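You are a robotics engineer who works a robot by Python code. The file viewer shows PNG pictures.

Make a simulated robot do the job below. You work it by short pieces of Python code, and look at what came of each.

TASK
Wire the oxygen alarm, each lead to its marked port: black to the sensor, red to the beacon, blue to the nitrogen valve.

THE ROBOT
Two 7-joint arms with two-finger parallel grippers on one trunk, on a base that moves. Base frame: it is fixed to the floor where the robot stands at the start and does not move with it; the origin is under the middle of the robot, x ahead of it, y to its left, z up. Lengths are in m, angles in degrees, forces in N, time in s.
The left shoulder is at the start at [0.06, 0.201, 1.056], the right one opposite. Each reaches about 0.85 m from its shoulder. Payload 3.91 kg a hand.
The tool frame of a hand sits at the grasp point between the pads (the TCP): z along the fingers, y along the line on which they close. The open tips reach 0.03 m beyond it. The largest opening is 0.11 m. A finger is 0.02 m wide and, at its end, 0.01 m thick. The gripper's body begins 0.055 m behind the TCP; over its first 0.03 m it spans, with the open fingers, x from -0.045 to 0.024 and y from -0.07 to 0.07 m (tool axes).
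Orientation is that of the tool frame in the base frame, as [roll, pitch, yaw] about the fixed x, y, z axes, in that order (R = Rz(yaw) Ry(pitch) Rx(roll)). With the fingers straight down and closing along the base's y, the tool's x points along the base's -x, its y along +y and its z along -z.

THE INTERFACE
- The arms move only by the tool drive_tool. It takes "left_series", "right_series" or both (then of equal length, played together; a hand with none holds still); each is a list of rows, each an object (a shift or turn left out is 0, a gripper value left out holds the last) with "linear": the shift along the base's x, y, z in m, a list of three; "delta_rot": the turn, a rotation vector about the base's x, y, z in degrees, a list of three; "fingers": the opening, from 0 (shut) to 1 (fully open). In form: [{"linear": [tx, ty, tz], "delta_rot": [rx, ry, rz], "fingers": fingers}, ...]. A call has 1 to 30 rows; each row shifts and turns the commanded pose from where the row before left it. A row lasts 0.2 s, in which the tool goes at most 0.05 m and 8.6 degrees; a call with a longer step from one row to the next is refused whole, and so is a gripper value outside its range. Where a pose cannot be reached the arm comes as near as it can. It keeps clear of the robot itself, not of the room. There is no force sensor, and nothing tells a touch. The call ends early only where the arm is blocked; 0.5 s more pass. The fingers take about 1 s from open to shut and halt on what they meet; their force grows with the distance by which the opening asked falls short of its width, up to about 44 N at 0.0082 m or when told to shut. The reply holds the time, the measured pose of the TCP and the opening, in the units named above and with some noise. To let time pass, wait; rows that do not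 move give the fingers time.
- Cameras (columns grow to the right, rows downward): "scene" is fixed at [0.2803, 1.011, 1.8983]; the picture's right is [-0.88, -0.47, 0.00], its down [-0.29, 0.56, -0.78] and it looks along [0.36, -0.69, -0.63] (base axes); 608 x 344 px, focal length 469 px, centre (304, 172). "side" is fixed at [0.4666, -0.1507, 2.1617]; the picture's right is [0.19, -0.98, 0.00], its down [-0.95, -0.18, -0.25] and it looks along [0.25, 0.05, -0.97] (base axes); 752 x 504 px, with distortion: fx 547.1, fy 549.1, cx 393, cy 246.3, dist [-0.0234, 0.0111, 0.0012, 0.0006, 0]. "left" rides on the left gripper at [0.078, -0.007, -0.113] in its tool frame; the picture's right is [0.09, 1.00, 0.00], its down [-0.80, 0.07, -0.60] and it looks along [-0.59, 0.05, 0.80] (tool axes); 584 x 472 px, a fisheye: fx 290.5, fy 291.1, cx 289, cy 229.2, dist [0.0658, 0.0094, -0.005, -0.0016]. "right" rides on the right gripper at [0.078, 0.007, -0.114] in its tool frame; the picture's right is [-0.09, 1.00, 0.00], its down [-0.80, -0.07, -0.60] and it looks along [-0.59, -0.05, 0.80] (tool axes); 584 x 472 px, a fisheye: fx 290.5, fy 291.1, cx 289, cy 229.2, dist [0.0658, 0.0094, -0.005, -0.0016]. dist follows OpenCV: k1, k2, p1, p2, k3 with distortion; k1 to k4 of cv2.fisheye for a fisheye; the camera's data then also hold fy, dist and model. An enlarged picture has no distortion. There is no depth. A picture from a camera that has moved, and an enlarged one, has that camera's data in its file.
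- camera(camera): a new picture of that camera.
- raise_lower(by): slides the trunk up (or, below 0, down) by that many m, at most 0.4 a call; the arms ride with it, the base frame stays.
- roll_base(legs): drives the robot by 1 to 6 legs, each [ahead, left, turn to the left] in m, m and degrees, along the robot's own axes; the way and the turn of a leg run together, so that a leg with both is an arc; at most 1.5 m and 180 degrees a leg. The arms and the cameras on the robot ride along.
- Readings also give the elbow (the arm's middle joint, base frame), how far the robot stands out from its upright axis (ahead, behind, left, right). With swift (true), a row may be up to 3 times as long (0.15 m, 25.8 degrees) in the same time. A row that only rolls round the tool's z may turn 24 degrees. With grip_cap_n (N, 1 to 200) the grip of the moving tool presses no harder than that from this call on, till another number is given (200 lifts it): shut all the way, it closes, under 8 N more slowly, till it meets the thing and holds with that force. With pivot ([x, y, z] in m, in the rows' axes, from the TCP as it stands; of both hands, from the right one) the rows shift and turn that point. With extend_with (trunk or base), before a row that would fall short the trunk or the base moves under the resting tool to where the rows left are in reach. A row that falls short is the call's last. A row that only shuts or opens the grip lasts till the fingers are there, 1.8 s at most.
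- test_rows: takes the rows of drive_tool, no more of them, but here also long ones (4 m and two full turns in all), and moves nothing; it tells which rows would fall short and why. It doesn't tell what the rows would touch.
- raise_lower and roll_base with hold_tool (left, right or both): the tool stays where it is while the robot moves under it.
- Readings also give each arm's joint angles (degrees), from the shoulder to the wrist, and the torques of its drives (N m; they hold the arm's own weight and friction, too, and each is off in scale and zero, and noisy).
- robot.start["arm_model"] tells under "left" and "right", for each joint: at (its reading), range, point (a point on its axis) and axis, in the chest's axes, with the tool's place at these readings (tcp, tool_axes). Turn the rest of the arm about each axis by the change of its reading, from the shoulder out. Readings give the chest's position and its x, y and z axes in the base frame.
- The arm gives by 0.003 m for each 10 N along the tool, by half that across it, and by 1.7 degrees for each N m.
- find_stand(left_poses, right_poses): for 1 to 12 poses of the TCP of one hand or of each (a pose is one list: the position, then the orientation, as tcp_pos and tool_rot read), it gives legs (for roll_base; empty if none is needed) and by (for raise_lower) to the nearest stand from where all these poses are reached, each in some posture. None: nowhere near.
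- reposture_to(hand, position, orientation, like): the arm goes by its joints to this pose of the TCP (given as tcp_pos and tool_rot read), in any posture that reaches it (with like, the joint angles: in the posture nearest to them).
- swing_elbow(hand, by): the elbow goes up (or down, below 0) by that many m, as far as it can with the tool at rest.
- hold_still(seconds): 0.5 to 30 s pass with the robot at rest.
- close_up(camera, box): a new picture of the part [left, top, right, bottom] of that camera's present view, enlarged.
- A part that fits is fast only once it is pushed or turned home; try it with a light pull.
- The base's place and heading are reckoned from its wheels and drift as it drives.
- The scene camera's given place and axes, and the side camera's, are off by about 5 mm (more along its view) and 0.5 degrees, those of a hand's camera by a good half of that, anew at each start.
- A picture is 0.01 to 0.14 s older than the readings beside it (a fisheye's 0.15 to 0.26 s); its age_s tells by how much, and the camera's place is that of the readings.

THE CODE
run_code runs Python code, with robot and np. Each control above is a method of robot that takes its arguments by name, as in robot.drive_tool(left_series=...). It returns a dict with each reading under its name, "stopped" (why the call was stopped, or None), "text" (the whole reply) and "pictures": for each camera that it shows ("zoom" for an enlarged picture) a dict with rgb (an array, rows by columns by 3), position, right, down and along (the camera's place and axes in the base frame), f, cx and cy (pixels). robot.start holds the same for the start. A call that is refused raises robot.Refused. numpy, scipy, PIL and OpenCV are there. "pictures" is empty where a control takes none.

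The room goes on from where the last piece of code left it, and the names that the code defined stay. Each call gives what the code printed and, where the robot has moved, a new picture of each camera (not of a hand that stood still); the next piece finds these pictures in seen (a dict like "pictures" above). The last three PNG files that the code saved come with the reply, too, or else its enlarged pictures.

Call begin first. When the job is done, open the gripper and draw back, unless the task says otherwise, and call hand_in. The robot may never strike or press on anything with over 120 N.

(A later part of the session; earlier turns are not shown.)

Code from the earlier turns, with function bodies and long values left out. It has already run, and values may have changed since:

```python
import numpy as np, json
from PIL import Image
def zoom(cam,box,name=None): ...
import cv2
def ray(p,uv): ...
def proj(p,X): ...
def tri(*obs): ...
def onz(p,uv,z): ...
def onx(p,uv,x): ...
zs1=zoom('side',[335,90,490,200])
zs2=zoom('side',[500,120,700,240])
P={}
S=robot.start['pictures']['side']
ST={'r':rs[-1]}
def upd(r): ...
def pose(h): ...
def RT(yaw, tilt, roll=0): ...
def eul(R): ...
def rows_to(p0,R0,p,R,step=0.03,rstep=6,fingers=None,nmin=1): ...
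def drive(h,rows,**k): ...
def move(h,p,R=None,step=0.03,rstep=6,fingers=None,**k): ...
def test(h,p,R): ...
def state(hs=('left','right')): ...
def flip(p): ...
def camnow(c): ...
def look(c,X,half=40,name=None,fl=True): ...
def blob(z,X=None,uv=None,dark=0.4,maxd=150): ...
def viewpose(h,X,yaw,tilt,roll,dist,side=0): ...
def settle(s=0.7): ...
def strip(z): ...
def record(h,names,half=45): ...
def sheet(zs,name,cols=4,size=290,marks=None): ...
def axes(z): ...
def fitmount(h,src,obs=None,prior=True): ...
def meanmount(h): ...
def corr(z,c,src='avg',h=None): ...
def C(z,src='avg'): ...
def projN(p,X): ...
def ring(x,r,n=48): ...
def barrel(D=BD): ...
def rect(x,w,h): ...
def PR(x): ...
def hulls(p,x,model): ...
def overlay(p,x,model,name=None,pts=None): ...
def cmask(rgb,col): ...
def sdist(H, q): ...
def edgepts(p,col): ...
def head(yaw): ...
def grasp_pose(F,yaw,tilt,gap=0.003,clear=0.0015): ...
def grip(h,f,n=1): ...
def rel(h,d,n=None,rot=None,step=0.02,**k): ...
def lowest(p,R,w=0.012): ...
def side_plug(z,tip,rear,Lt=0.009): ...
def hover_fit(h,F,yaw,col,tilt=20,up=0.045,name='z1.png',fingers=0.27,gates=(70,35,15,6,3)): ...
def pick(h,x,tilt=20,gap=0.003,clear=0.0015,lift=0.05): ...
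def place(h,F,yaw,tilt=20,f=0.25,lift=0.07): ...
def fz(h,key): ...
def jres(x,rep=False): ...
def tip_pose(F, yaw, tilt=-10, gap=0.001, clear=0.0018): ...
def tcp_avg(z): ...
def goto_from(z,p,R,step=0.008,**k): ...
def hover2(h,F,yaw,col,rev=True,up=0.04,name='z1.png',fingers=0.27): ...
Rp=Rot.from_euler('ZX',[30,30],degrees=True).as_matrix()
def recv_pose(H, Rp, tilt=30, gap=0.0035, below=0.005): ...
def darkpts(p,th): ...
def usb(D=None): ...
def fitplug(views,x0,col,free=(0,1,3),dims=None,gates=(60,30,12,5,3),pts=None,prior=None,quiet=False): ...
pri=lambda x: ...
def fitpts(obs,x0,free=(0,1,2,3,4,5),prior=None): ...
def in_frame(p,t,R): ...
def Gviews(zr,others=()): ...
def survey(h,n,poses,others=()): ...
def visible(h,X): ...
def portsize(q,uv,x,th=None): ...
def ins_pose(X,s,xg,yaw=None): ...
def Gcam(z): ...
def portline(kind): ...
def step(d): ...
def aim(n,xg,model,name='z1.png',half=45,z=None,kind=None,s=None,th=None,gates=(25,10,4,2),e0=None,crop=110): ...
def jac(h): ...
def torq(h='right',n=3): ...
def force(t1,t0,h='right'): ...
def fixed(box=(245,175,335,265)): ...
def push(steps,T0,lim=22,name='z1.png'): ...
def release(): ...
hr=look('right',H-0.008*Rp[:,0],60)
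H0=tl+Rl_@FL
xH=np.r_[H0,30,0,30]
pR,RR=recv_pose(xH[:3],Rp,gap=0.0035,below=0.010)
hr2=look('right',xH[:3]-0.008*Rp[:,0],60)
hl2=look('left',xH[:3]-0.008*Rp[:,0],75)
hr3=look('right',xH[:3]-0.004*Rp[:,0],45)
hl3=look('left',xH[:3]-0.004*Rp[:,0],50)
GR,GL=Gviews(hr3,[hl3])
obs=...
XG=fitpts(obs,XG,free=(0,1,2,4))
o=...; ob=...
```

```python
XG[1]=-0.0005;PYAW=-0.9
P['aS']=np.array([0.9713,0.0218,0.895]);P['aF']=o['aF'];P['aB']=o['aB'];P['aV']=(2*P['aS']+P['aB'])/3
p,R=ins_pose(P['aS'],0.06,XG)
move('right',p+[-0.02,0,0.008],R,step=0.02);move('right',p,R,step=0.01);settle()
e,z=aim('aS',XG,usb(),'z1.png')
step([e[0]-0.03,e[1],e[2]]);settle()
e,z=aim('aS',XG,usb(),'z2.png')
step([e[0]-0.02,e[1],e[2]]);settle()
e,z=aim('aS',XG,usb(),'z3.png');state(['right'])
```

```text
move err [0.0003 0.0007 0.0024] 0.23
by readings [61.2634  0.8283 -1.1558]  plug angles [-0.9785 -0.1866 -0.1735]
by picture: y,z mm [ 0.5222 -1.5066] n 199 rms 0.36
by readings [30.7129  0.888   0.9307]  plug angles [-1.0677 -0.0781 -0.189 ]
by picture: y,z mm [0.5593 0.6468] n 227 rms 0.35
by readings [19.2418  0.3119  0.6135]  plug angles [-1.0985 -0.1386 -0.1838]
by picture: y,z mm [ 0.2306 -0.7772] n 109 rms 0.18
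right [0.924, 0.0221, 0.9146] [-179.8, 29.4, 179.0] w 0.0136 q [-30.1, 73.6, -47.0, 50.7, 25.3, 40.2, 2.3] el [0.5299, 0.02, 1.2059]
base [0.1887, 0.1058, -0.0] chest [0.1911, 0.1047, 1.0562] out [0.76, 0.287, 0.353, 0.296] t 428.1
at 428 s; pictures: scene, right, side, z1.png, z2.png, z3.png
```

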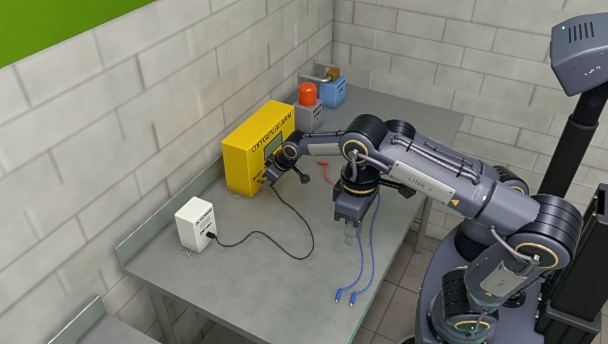

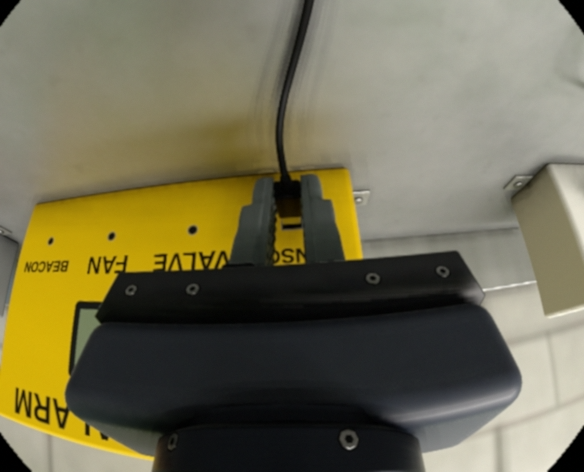

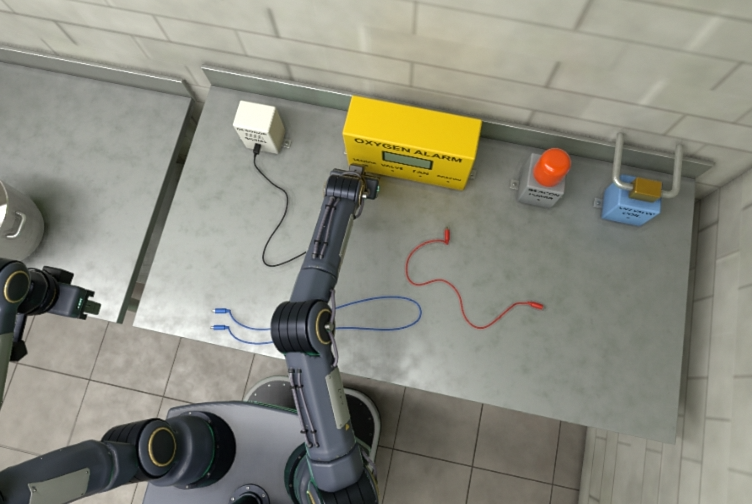

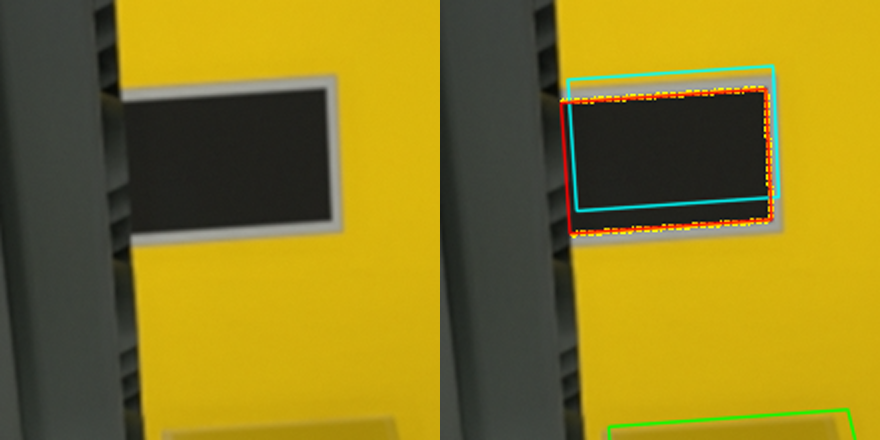

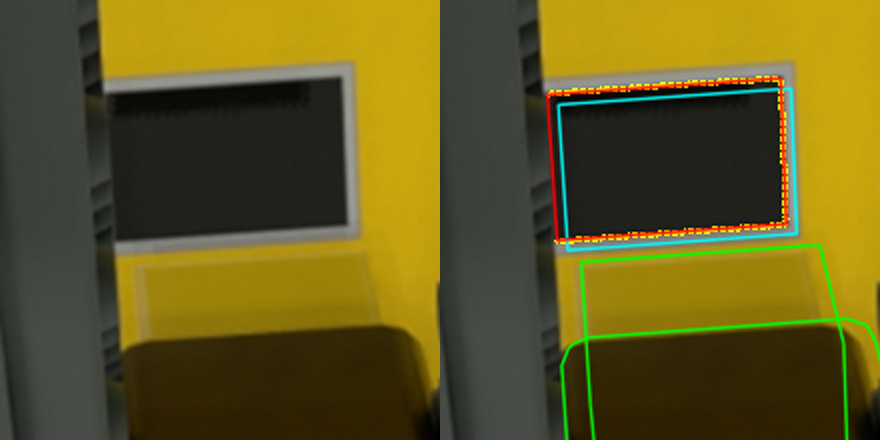

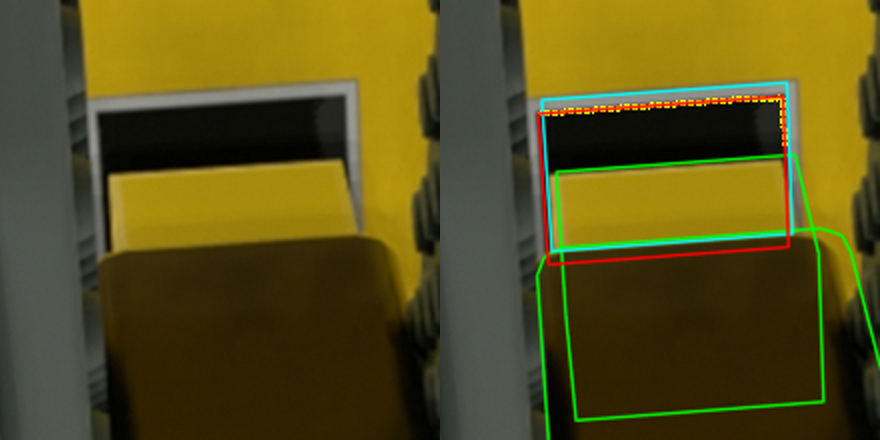

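```python
step([0.001,-0.0002,-0.0004]);T0=torq()
zs=push([0.005,0.004,0.004,0.004,0.003,0.003,0.002,0.002,0.002],T0,lim=20)
```

```text
0.005 force [-0.3  0.   0.3] [0.9297 0.0231 0.915 ] [-179.8, 29.5, 179.0] 0.0136
0.009 force [ 2.2  0.4 -0.4] [0.9337 0.0228 0.9155] [-179.6, 29.4, 179.0] 0.0136
0.013 force [ 3.   0.4 -1.3] [0.9379 0.0231 0.915 ] [-179.8, 29.5, 179.0] 0.0136
0.017 force [10.   0.4 -2. ] [0.9402 0.0224 0.9155] [-179.8, 29.1, 178.9] 0.0136
0.02 force [ 7.6  0.4 -1.6] [0.9438 0.0228 0.9153] [-179.8, 29.2, 178.9] 0.0136
0.023 force [13.4  1.9 -2.5] [0.9428 0.023  0.9154] [-179.6, 28.9, 179.0] 0.0136
0.025 force [19.   2.5 -2.5] [0.943  0.023  0.9156] [-179.7, 28.6, 179.0] 0.0136
0.027 force [22.6  0.8 -2.6] [0.9431 0.0229 0.9157] [-179.7, 28.3, 179.1] 0.0136
at 444 s; pictures: scene, right, side, z1.png
```

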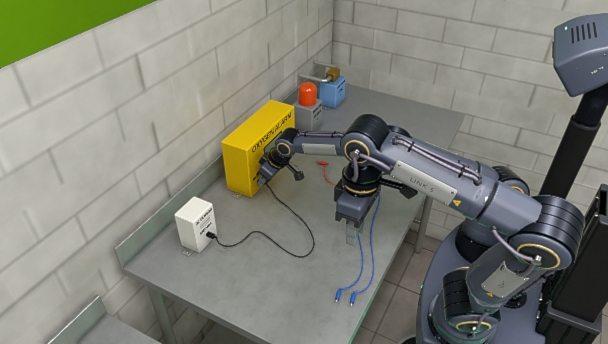

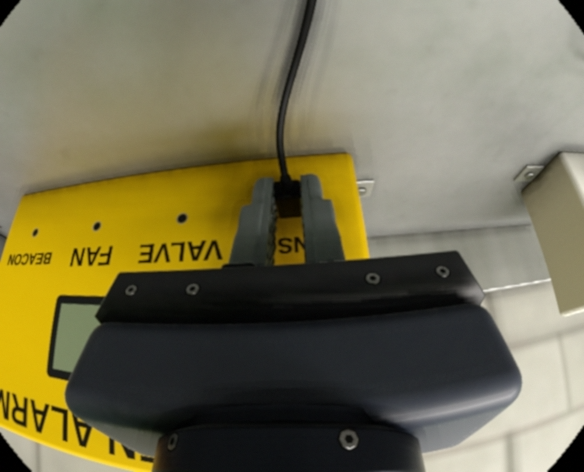

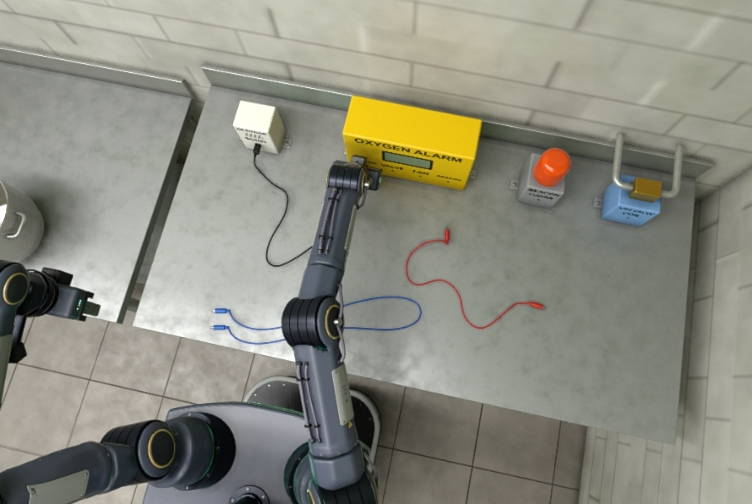

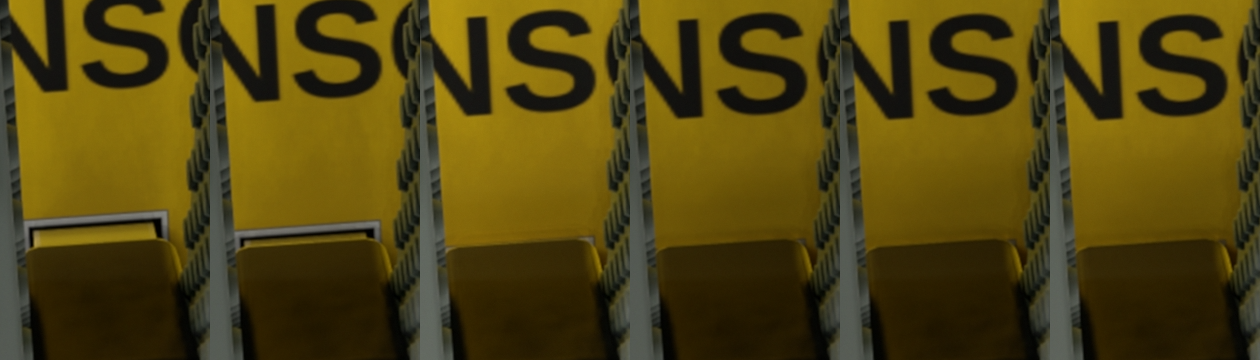

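```python
zs=push([-0.005,-0.004,-0.0015,0.004,0.0035,-0.005],T0,lim=40,name='z3.png')
release();rel('right',[-0.03,-0.07,0.0]);settle()
a=look('right',P['aS']+[-0.015,0,0],45,'z1.png');s2=look('scene',P['aS']+[-0.015,0,0],40,'z2.png')
```

```text
-0.005 force [11.7  1.3 -2.4] [0.9428 0.0229 0.9154] [-179.7, 29.0, 179.0] 0.0136
-0.009 force [ 3.3  1.1 -0.8] [0.9426 0.0229 0.9151] [-179.7, 29.5, 179.0] 0.0136
-0.0105 force [-1.6  2.3  0.5] [0.9426 0.0229 0.915 ] [-179.7, 29.6, 179.1] 0.0136
-0.0065 force [ 8.2  2.9 -2.2] [0.9427 0.023  0.9152] [-179.5, 29.4, 179.0] 0.0136
-0.003 force [16.4  3.2 -2.6] [0.9429 0.023  0.9154] [-179.6, 28.7, 179.1] 0.0136
-0.008 force [ 5.   2.5 -1.7] [0.9426 0.0229 0.915 ] [-179.7, 29.5, 179.1] 0.0136
at 457 s; pictures: scene, right, side, z3.png, z1.png, z2.png
```

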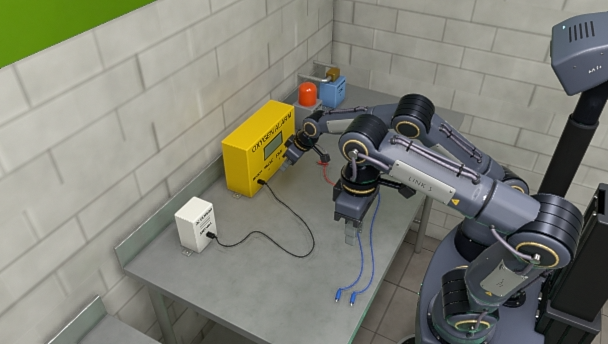

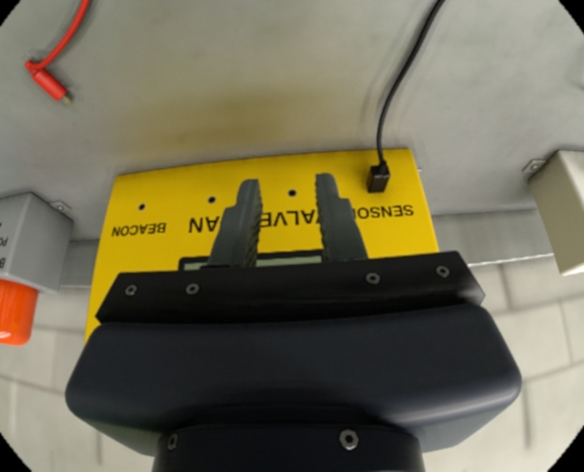

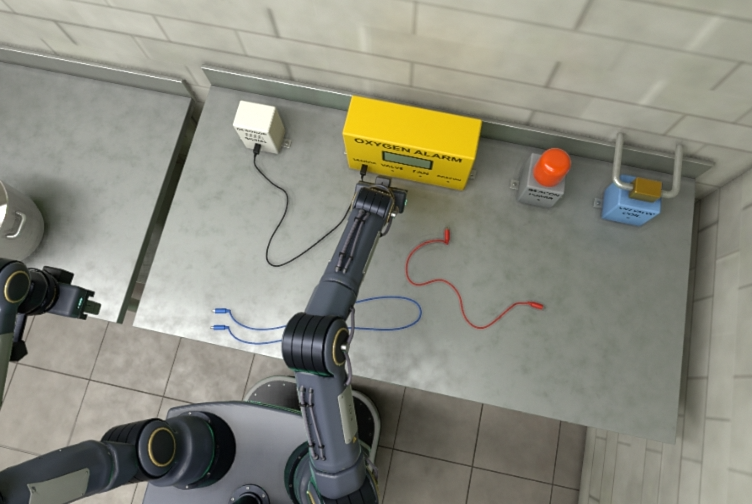

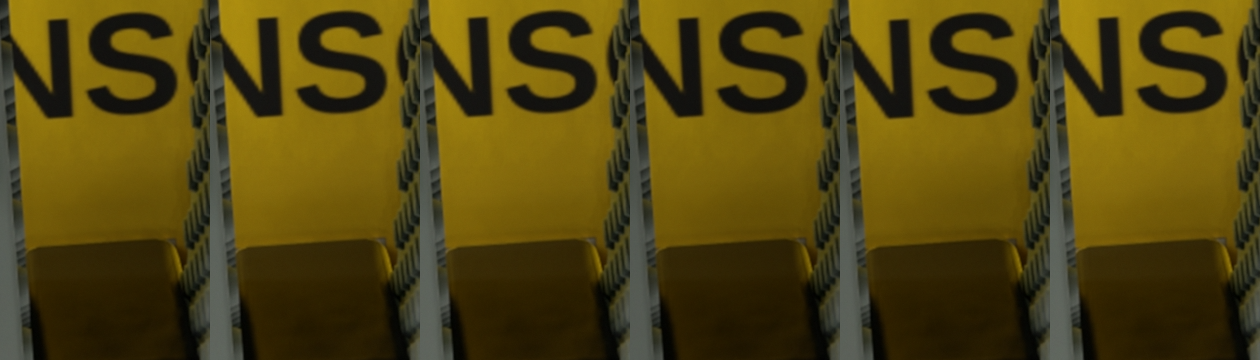

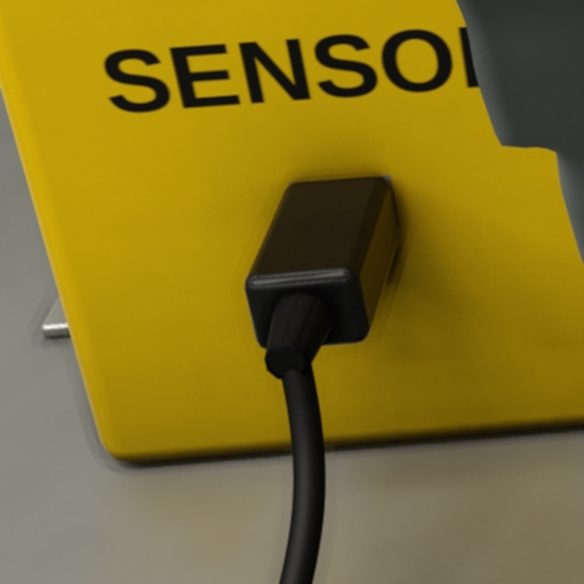

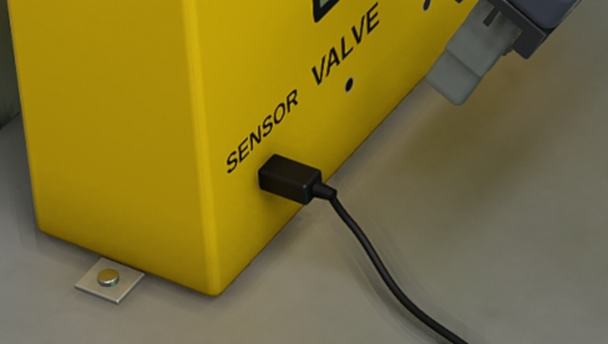

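```python
s1=look('side',[0.84,-0.21,0.85],40,'z2.png')
OFF=np.array([-0.009,0.0,0])
F,yw=side_plug(S,(448,227),(446.5,243));print(F,yw)
xB=hover_fit('right',F,yw,'red',tilt=30,up=0.035,fingers=0.24);state(['right'])
```

```text
[ 0.8579 -0.212   0.8553] 4.376273035025284
  move err [ 0.0018  0.001  -0.0007] 0.21
fit [ 0.8584 -0.2084  0.8553  9.9702  0.    ] n 160 rms px 0.8 {}
right [0.8142, -0.2157, 0.9175] [179.8, 30.0, -175.6] w 0.027 q [-6.1, 43.5, -29.9, 84.7, 27.2, 24.1, -42.1] el [0.4808, -0.1591, 1.2964]
base [0.1887, 0.1058, -0.0] chest [0.1897, 0.1033, 1.0566] out [0.651, 0.287, 0.352, 0.384] t 461.5
at 461 s; pictures: scene, right, side, z2.png, z1.png
```

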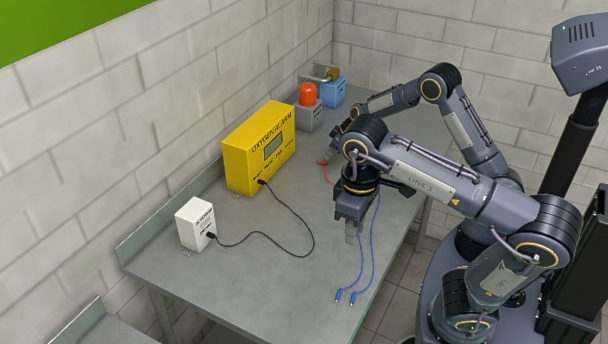

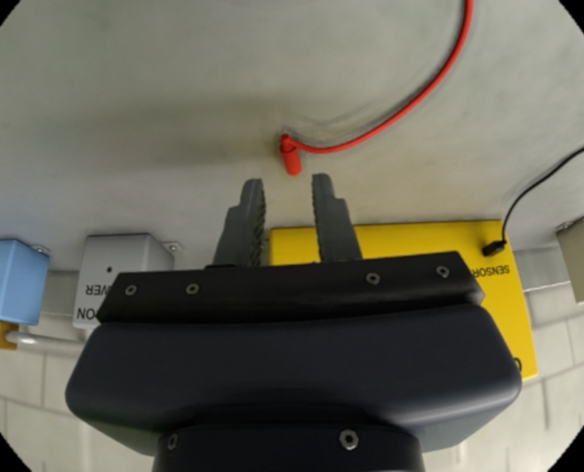

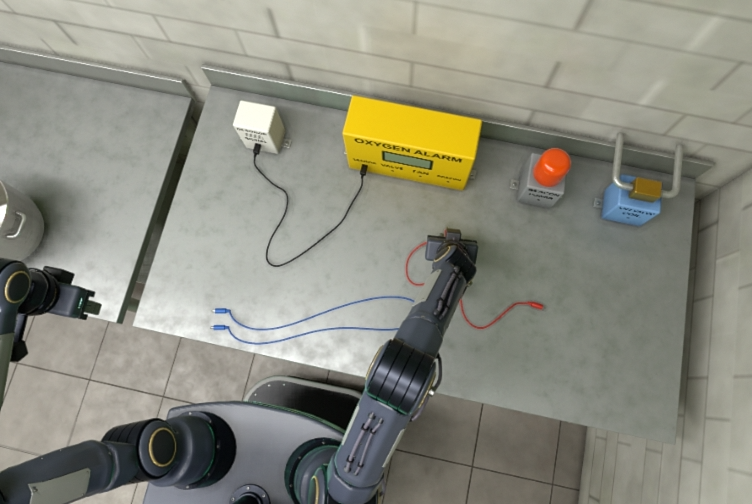

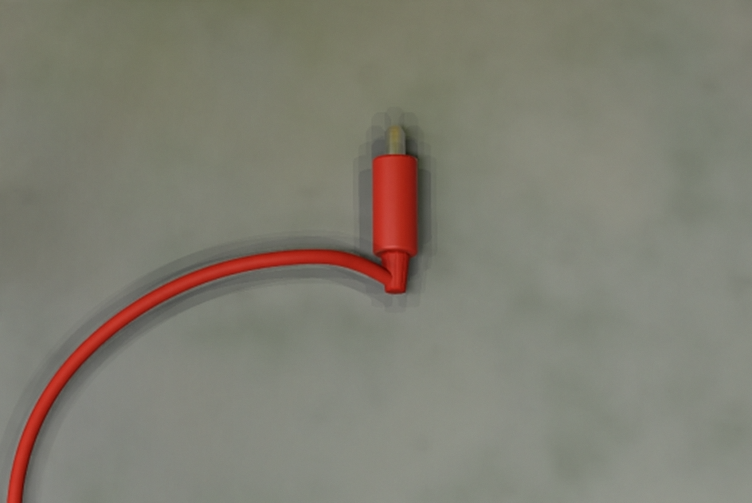

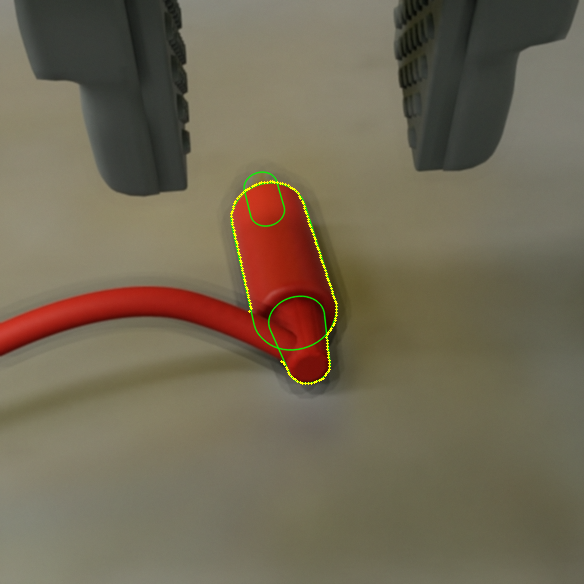

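```python
def pick_ins(x,col,gap=0.003,clear=0.0012):
    p,R=grasp_pose(x,x[3],30,gap,clear)
    move('right',p+[0,0,0.02],R,step=0.012);settle(0.5)
    g=look('right',x[:3]-0.013*head(x[3]),50)
    x2,m,d,sel=fitplug([C(g)],x,col,gates=(30,12,5,3))
    p,R=grasp_pose(x2,x2[3],30,gap,clear);goto_from(g,p,R,step=0.006);settle(0.5)
    g1=fixed((235,140,345,250));G=Gcam(g1)
    x0=np.array([0.0233+gap,0,-0.0308-clear+0.006,0,0])
    xa,m,d,sel=fitplug([G],x0,col,free=(0,1,2,3),gates=(30,12,5,3));a1=overlay(G,xa,m,pts=sel[0])
    grip('right',0);print('width',ST['r']['right_grip_width'])
    rel('right',[0,0,0.05],step=0.01);settle(0.5)
    g2=fixed((235,140,345,250));G=Gcam(g2)
    xb,m,d,sel=fitplug([G],np.r_[xa[0],0,xa[2],0,0],col,free=(0,1,2,3,4),gates=(12,5,3),prior=lambda x:[x[4]*2,x[3]*2]);a2=overlay(G,xb,m,pts=sel[0])
    Image.fromarray(np.hstack([a1,a2])).save('z1.png');return xa,xb,g2
xa,xb,g2=pick_ins(xB,'red')
```

```text
move err [-0.0002  0.0009 -0.0021] 0.26
fit [ 0.8586 -0.2085  0.8553  9.8102  0.    ] n 215 rms px 1.12 {}
fit [ 0.0245 -0.0015 -0.0251  0.3313  0.    ] n 188 rms px 1.34 {}
width 0.0103
fit [ 0.0259  0.0003 -0.0253  0.5451 -0.6029] n 144 rms px 1.1 {}
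at 467 s; pictures: scene, right, side, z1.png
```

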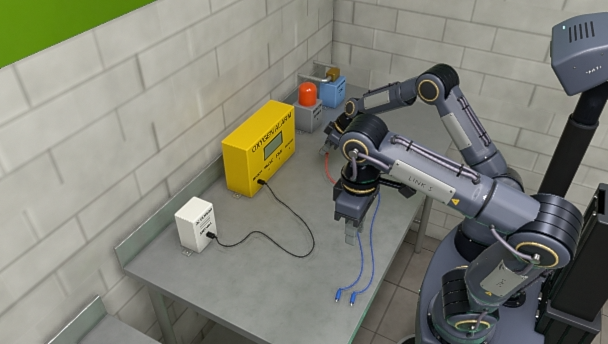

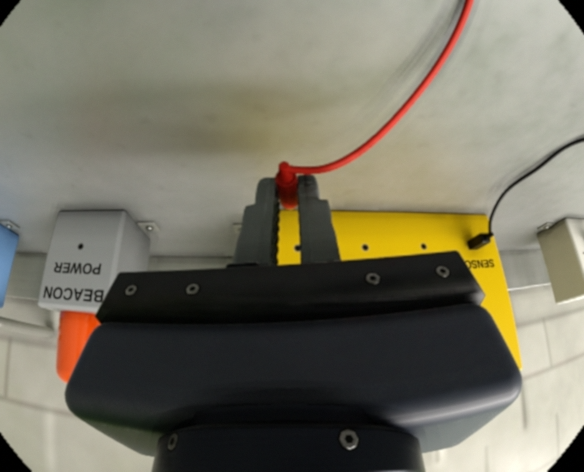

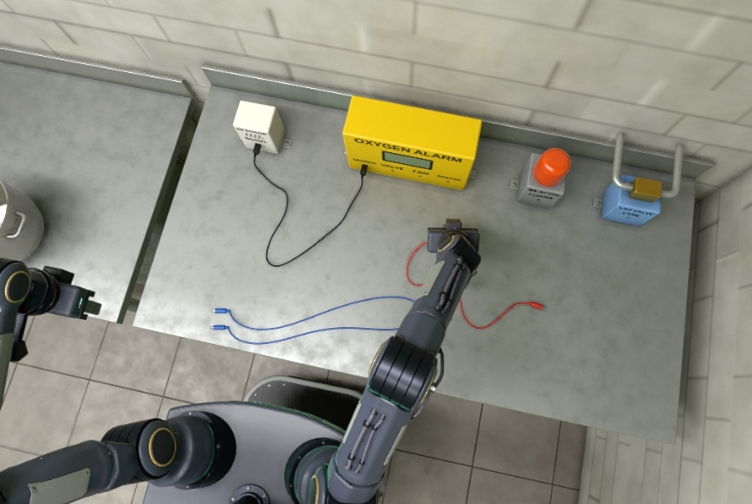

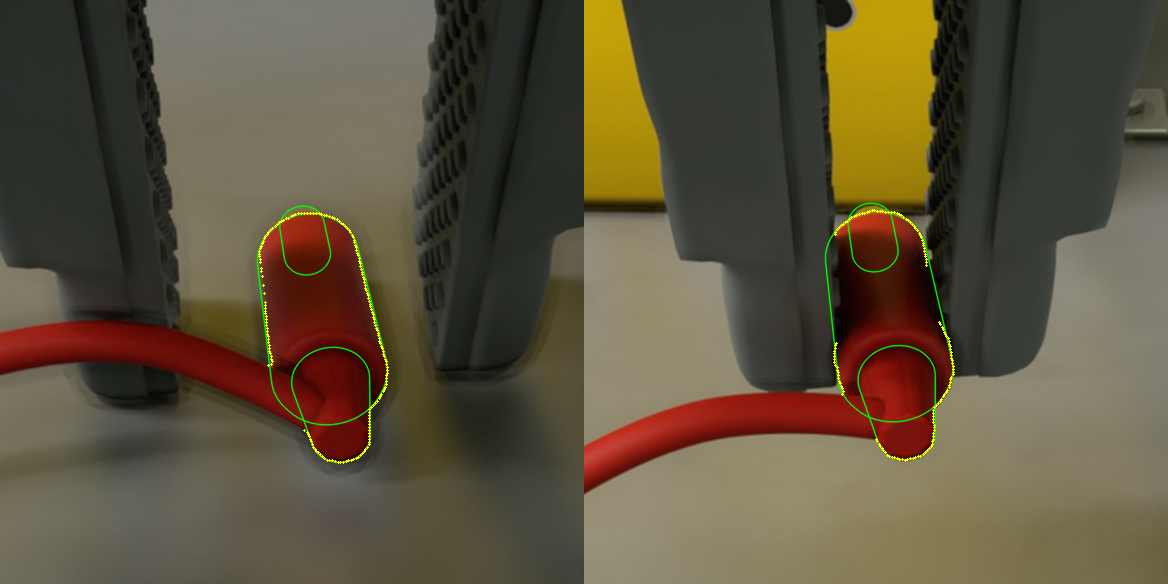

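```python
XG=np.r_[0.0256,0.0002,-0.0254,0.3,-0.3,0];BM=barrel()
P['aB']=np.array([0.9679,-0.1873,0.8953])
def approach(n,XG,model,s0=0.055,ss=(0.028,0.016)):
    p,R=ins_pose(P[n],s0,XG);print(test('right',*ins_pose(P[n],-0.01,XG)))
    move('right',p+[-0.02,0,0.008],R,step=0.02);move('right',p,R,step=0.01);settle()
    e,z=aim(n,XG,model,'z1.png',crop=80)
    for i,s in enumerate(ss):
        if np.abs(e[1:]).max()>0.004: print('large error, stop');break
        step([e[0]-s,e[1],e[2]]);settle()
        e,z=aim(n,XG,model,f'z{i+2}.png',crop=80,e0=[0,0])
    return e,z
e,z=approach('aB',XG,BM);state(['right'])
```

```text
every row is in reach
by readings [55.635   0.541  -0.0727]  plug angles [-0.8584  0.0205  0.0472]
by picture: y,z mm [-1.1454 -0.4827] n 91 rms 0.4
by readings [28.3774  1.1275  1.2695]  plug angles [-0.8907  0.0561  0.0522]
by picture: y,z mm [0.4865 0.4923] n 93 rms 0.42
by readings [15.0404 -0.1201  0.5285]  plug angles [-0.8274 -0.0093  0.057 ]
by picture: y,z mm [-0.3657  0.1183] n 89 rms 0.43
right [0.9282, -0.1872, 0.92] [180.0, 29.7, 178.8] w 0.0103 q [-8.5, 62.8, -38.3, 52.2, 26.3, 39.4, -21.3] el [0.5451, -0.1076, 1.2159]
base [0.1887, 0.1058, -0.0] chest [0.1903, 0.1043, 1.0585] out [0.763, 0.287, 0.352, 0.347] t 473.9
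at 474 s; pictures: scene, right, side, z1.png, z2.png, z3.png
```

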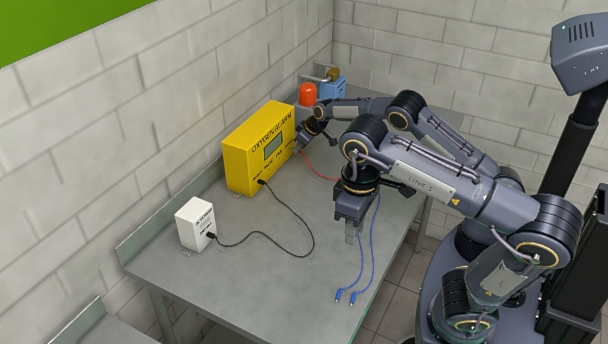

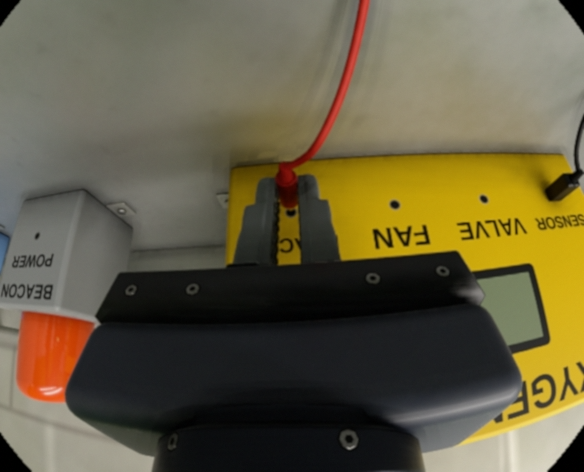

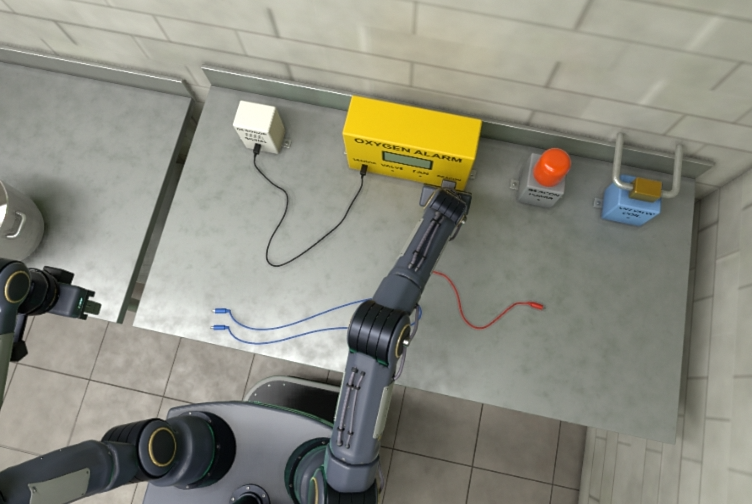

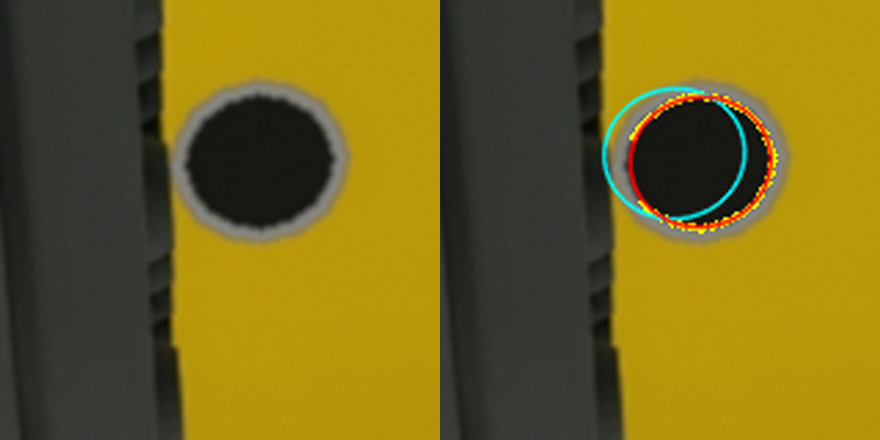

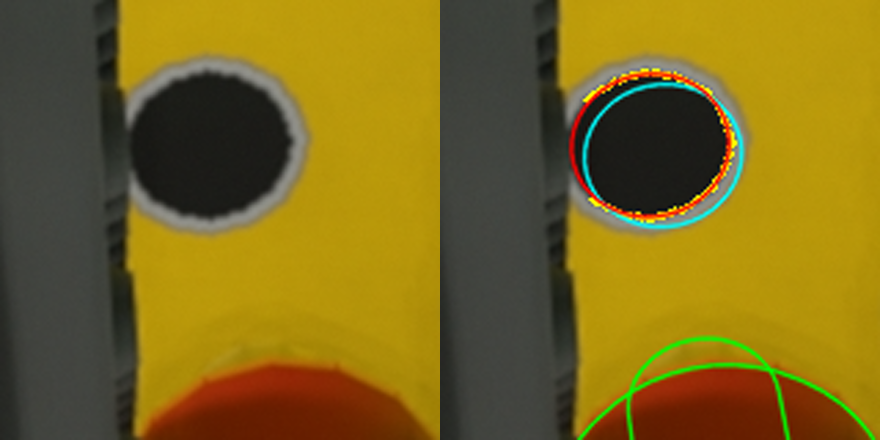

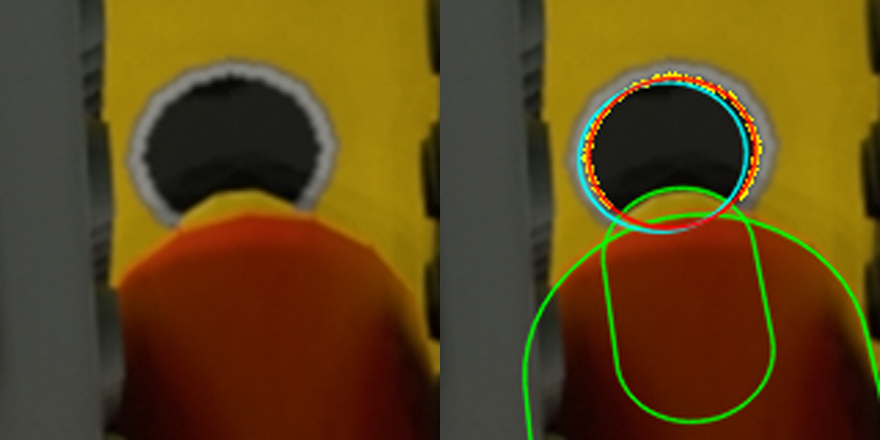

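```python
step([0.001,-0.0002,0.0]);T0=torq()
zs=push([0.005,0.003,0.003,0.003,0.003,0.002,0.002,0.002,0.002],T0,lim=20)
```

```text
0.005 force [-0.1  0.1  0.3] [ 0.9324 -0.1875  0.9203] [180.0, 29.6, 178.8] 0.0103
0.008 force [ 1.4 -2.3  2.1] [ 0.9349 -0.1866  0.9199] [179.6, 29.4, 178.9] 0.0103
0.011 force [ 3.6 -2.5  1.9] [ 0.9375 -0.1876  0.9207] [179.7, 29.2, 178.8] 0.0103
0.014 force [ 7.6 -2.5  1.7] [ 0.9391 -0.1878  0.9209] [179.8, 28.9, 178.8] 0.0103
0.017 force [10.2 -2.   1.5] [ 0.9407 -0.1877  0.922 ] [179.6, 28.8, 178.7] 0.0103
0.019 force [ 8.  -2.   2.2] [ 0.9437 -0.1882  0.9211] [179.7, 28.9, 178.8] 0.0103
0.021 force [ 9.8 -1.7  1.7] [ 0.9458 -0.1878  0.9198] [179.7, 28.8, 178.8] 0.0103
0.023 force [14.2 -2.5  1.2] [ 0.9459 -0.1879  0.9199] [179.7, 28.6, 179.0] 0.0103
0.025 force [19.6 -3.   1.3] [ 0.9461 -0.1879  0.9201] [179.6, 28.2, 178.9] 0.0103
at 491 s; pictures: scene, right, side, z1.png
```

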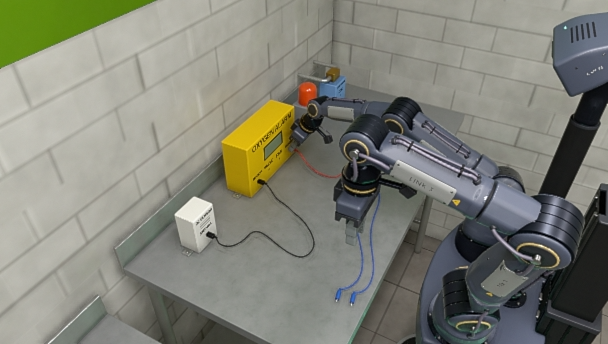

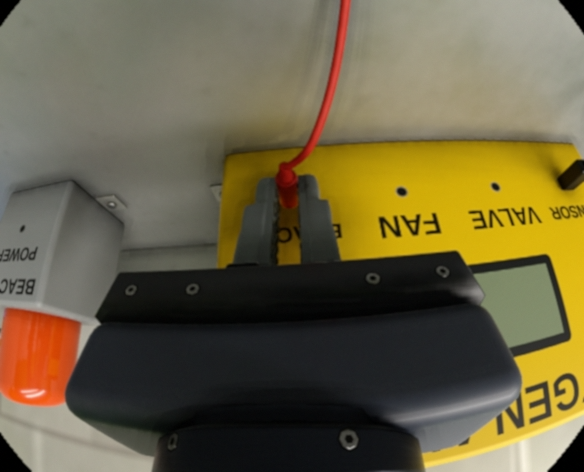

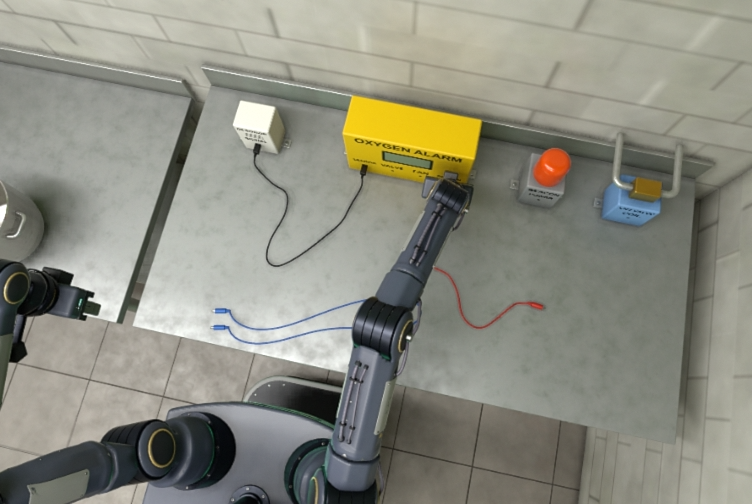

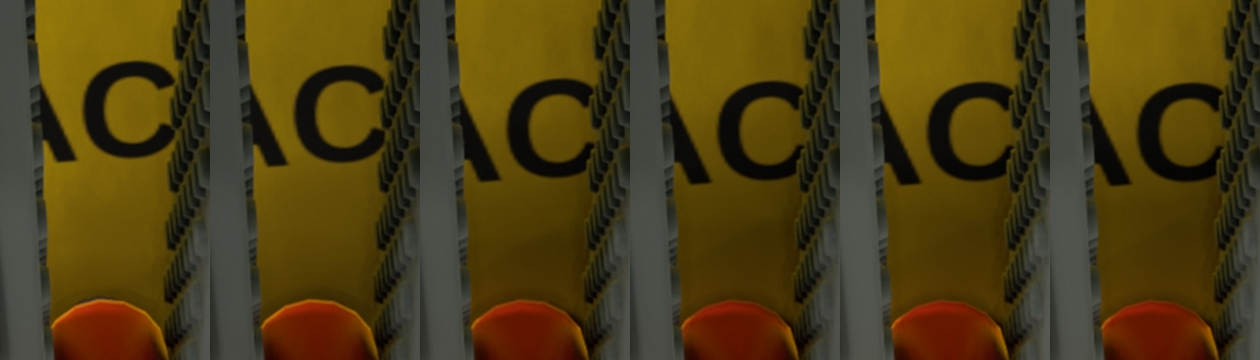

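```python
zs=push([-0.004,-0.004,-0.002,0.004,0.004,-0.005],T0,lim=40,name='z3.png')
release();rel('right',[-0.02,0,0.0])
p,R=viewpose('right',P['aB'],-55,35,0,0.25);p[2]=max(p[2],0.945);p[0]=min(p[0],0.885);print(p,test('right',p,R))
move('right',p,R,step=0.02,fingers=0.8);settle()
a=look('right',P['aB']+[-0.012,0,0],45,'z1.png');s2=look('side',P['aB']+[-0.015,0,0],40,'z2.png')
```

```text
-0.004 force [10.7 -1.8  2.9] [ 0.9459 -0.1878  0.9199] [179.7, 28.8, 178.9] 0.0103
-0.008 force [ 0.4 -1.5  4.2] [ 0.9455 -0.1878  0.9195] [179.7, 29.4, 178.9] 0.0103
-0.01 force [-4.9 -1.5  7.4] [ 0.9454 -0.1878  0.9194] [179.9, 29.6, 178.9] 0.0103
-0.006 force [ 6.4 -2.   5.5] [ 0.9457 -0.1878  0.9198] [179.6, 29.1, 178.8] 0.0103
-0.002 force [15.3 -3.   4.6] [ 0.946  -0.1879  0.92  ] [179.6, 28.3, 178.8] 0.0103
-0.007 force [ 4.5 -2.6  4.2] [ 0.9457 -0.1879  0.9197] [179.6, 29.2, 178.9] 0.0103
[ 0.885  -0.1034  0.945 ] every row is in reach
  move err [-0.0022 -0.0008 -0.0007] 0.29
at 508 s; pictures: scene, right, side, z3.png, z1.png, z2.png
```

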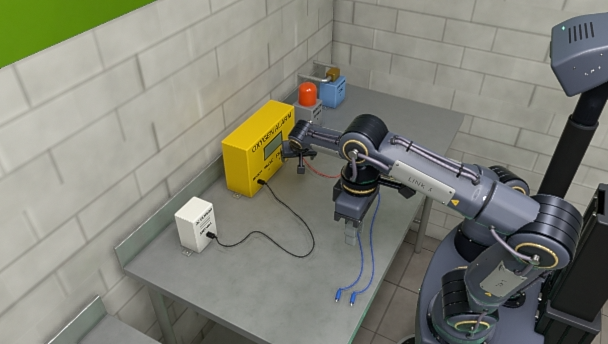

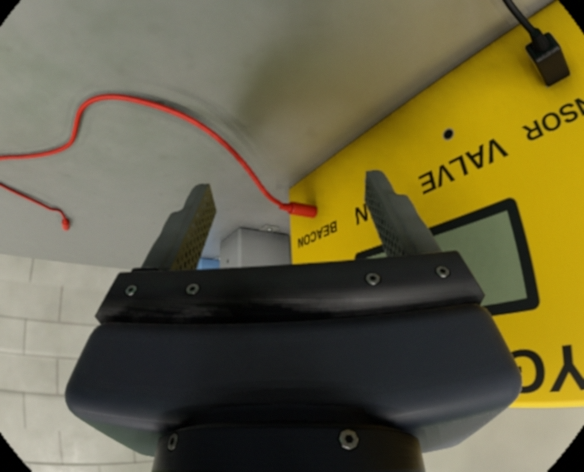

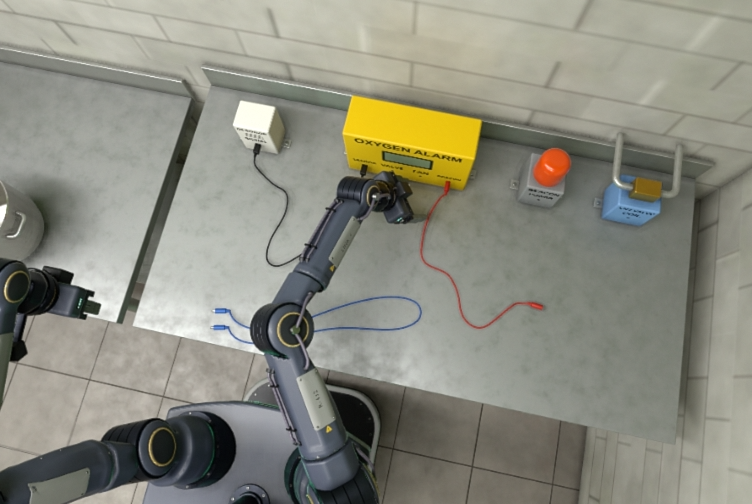

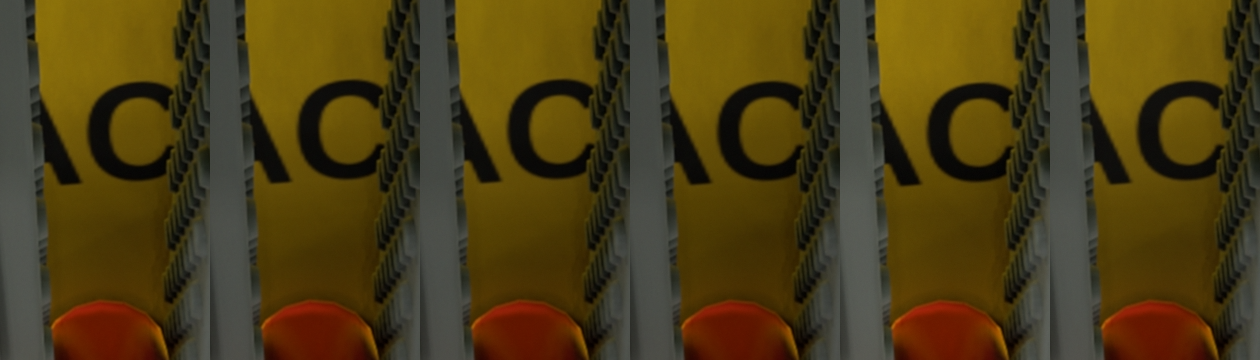

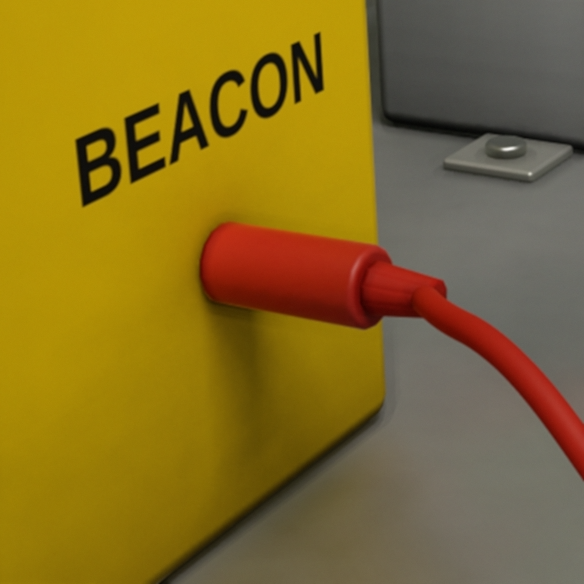

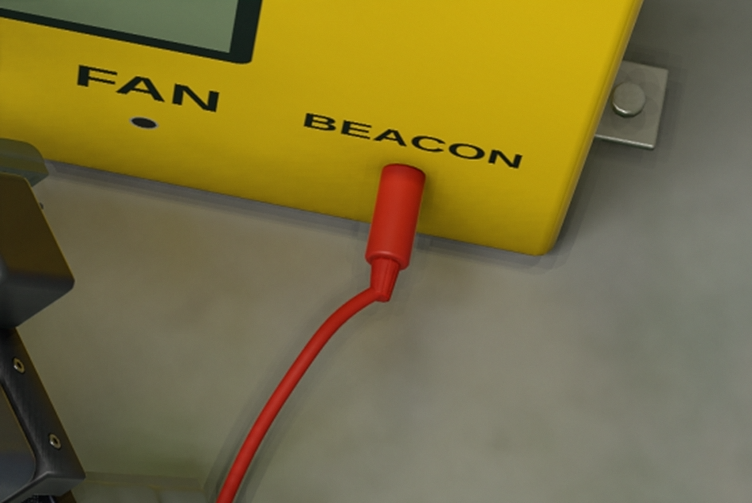

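```python
def centroid(z,uv,r=14):
    g=z['rgb'].astype(float).max(2);u,v=int(uv[0]),int(uv[1]);w=g[v-r//2-2:v+r//2+3,u-r:u+r+1];bg=np.median(w)
    wt=np.clip(0.75*bg-w,0,None);ys,xs=np.mgrid[v-r//2-2:v+r//2+3,u-r:u+r+1];return np.array([(wt*xs).sum(),(wt*ys).sum()])/wt.sum()
PS={n:onz(z,centroid(z,uv),0.8855) for n,z,uv in [('aV',zs1,(284.5,369.5)),('aF',zs1,(411,394.5)),('aB',zs1,(538.5,419.5)),('beac',zs2,(143.5,326)),('valve',zs2,(478.5,392))]}
def gapcheck(n,col,name='z1.png'):
    z=look('side',PS[n]+[-0.015,0,0],40)
    x,m,d,sel=fitplug([z],np.r_[PS[n],-0.6,0],col,free=(0,1,3),gates=(10,5,3,2))
    print(n,'face minus port, mm',(x[:3]-PS[n])*1000);a=overlay(z,x,m,pts=sel[0]);u,v=proj(z,PS[n]).astype(int)
    return cv2.resize(a[max(0,v-50):v+170,u-110:u+110],None,fx=2,fy=2,interpolation=cv2.INTER_CUBIC)
Image.fromarray(gapcheck('aB','red')).save('z1.png')
print(centroid(s2,(145,123),20),proj(s2,PS['aF']))
A=C(a);x,m,d,sel=fitplug([A],np.r_[P['aB'],-0.9,0],'red',free=(0,1,3),gates=(20,10,5,3));print((x[:3]-P['aB'])*1000)
```

```text
fit [ 0.982  -0.1902  0.8855 -0.976   0.    ] n 118 rms px 0.65 {}
aB face minus port, mm [ 0.7622 -0.0903  0.    ]
[143.4213 122.4948] [143.2892 121.3578]
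fit [ 0.9696 -0.188   0.8953  1.3701  0.    ] n 209 rms px 1.0 {}
[ 1.691  -0.7475  0.    ]
at 508 s; pictures: z1.png
```

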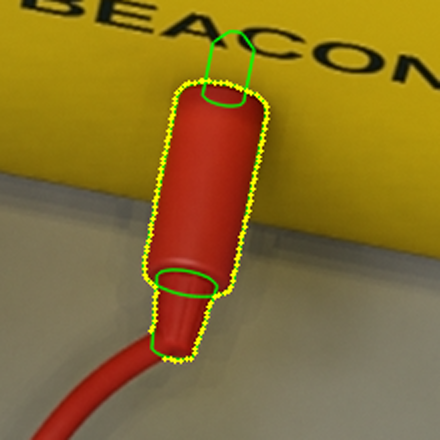

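```python
move('right',[0.76,-0.12,1.03],RT(-10,30),fingers=1.0)
r=upd(robot.roll_base(legs=[[0.0,-0.34,-0.5]]));settle();state()
P['beac']=PS['beac']+(P['aB']-PS['aB']);P['valve']=PS['valve']+(P['aB']-PS['aB'])
vp=[viewpose('right',P['beac'],*a) for a in [(30,35,0,0.27),(0,35,0,0.25),(-30,35,0,0.27)]]
o,ob=survey('right','beac',vp,['aF','valve'])
```

```text
left [0.491, 0.0558, 1.2477] [-179.8, -0.1, 179.9] w 0.0277 q [21.2, -11.4, 24.9, 86.7, -15.7, 104.3, -0.5] el [0.1844, 0.0547, 1.3754]
right [0.7572, -0.4659, 1.0293] [179.8, 30.0, 169.5] w 0.1099 q [-47.2, 38.3, -59.9, 95.9, 16.9, 31.2, -4.2] el [0.3886, -0.3892, 1.3606]
base [0.1858, -0.238, -0.0] chest [0.1882, -0.239, 1.0561] out [0.605, 0.287, 0.352, 0.299] t 513.3
  move err [-0.001  0.    -0.002] 0.42
  move err [0.0016 0.0007 0.0012] 0.34
beac [ 0.9645 -0.4114  0.8953] [0.0002, 0.0003, 0.0001] was [ 0.9642 -0.4144  0.8953]
valve [ 0.9445 -0.6184  0.9111] [0.0077, 0.0099, 0.0154] was [ 0.961  -0.6366  0.8953]
at 520 s; pictures: scene, right, left, side, z1.png
```

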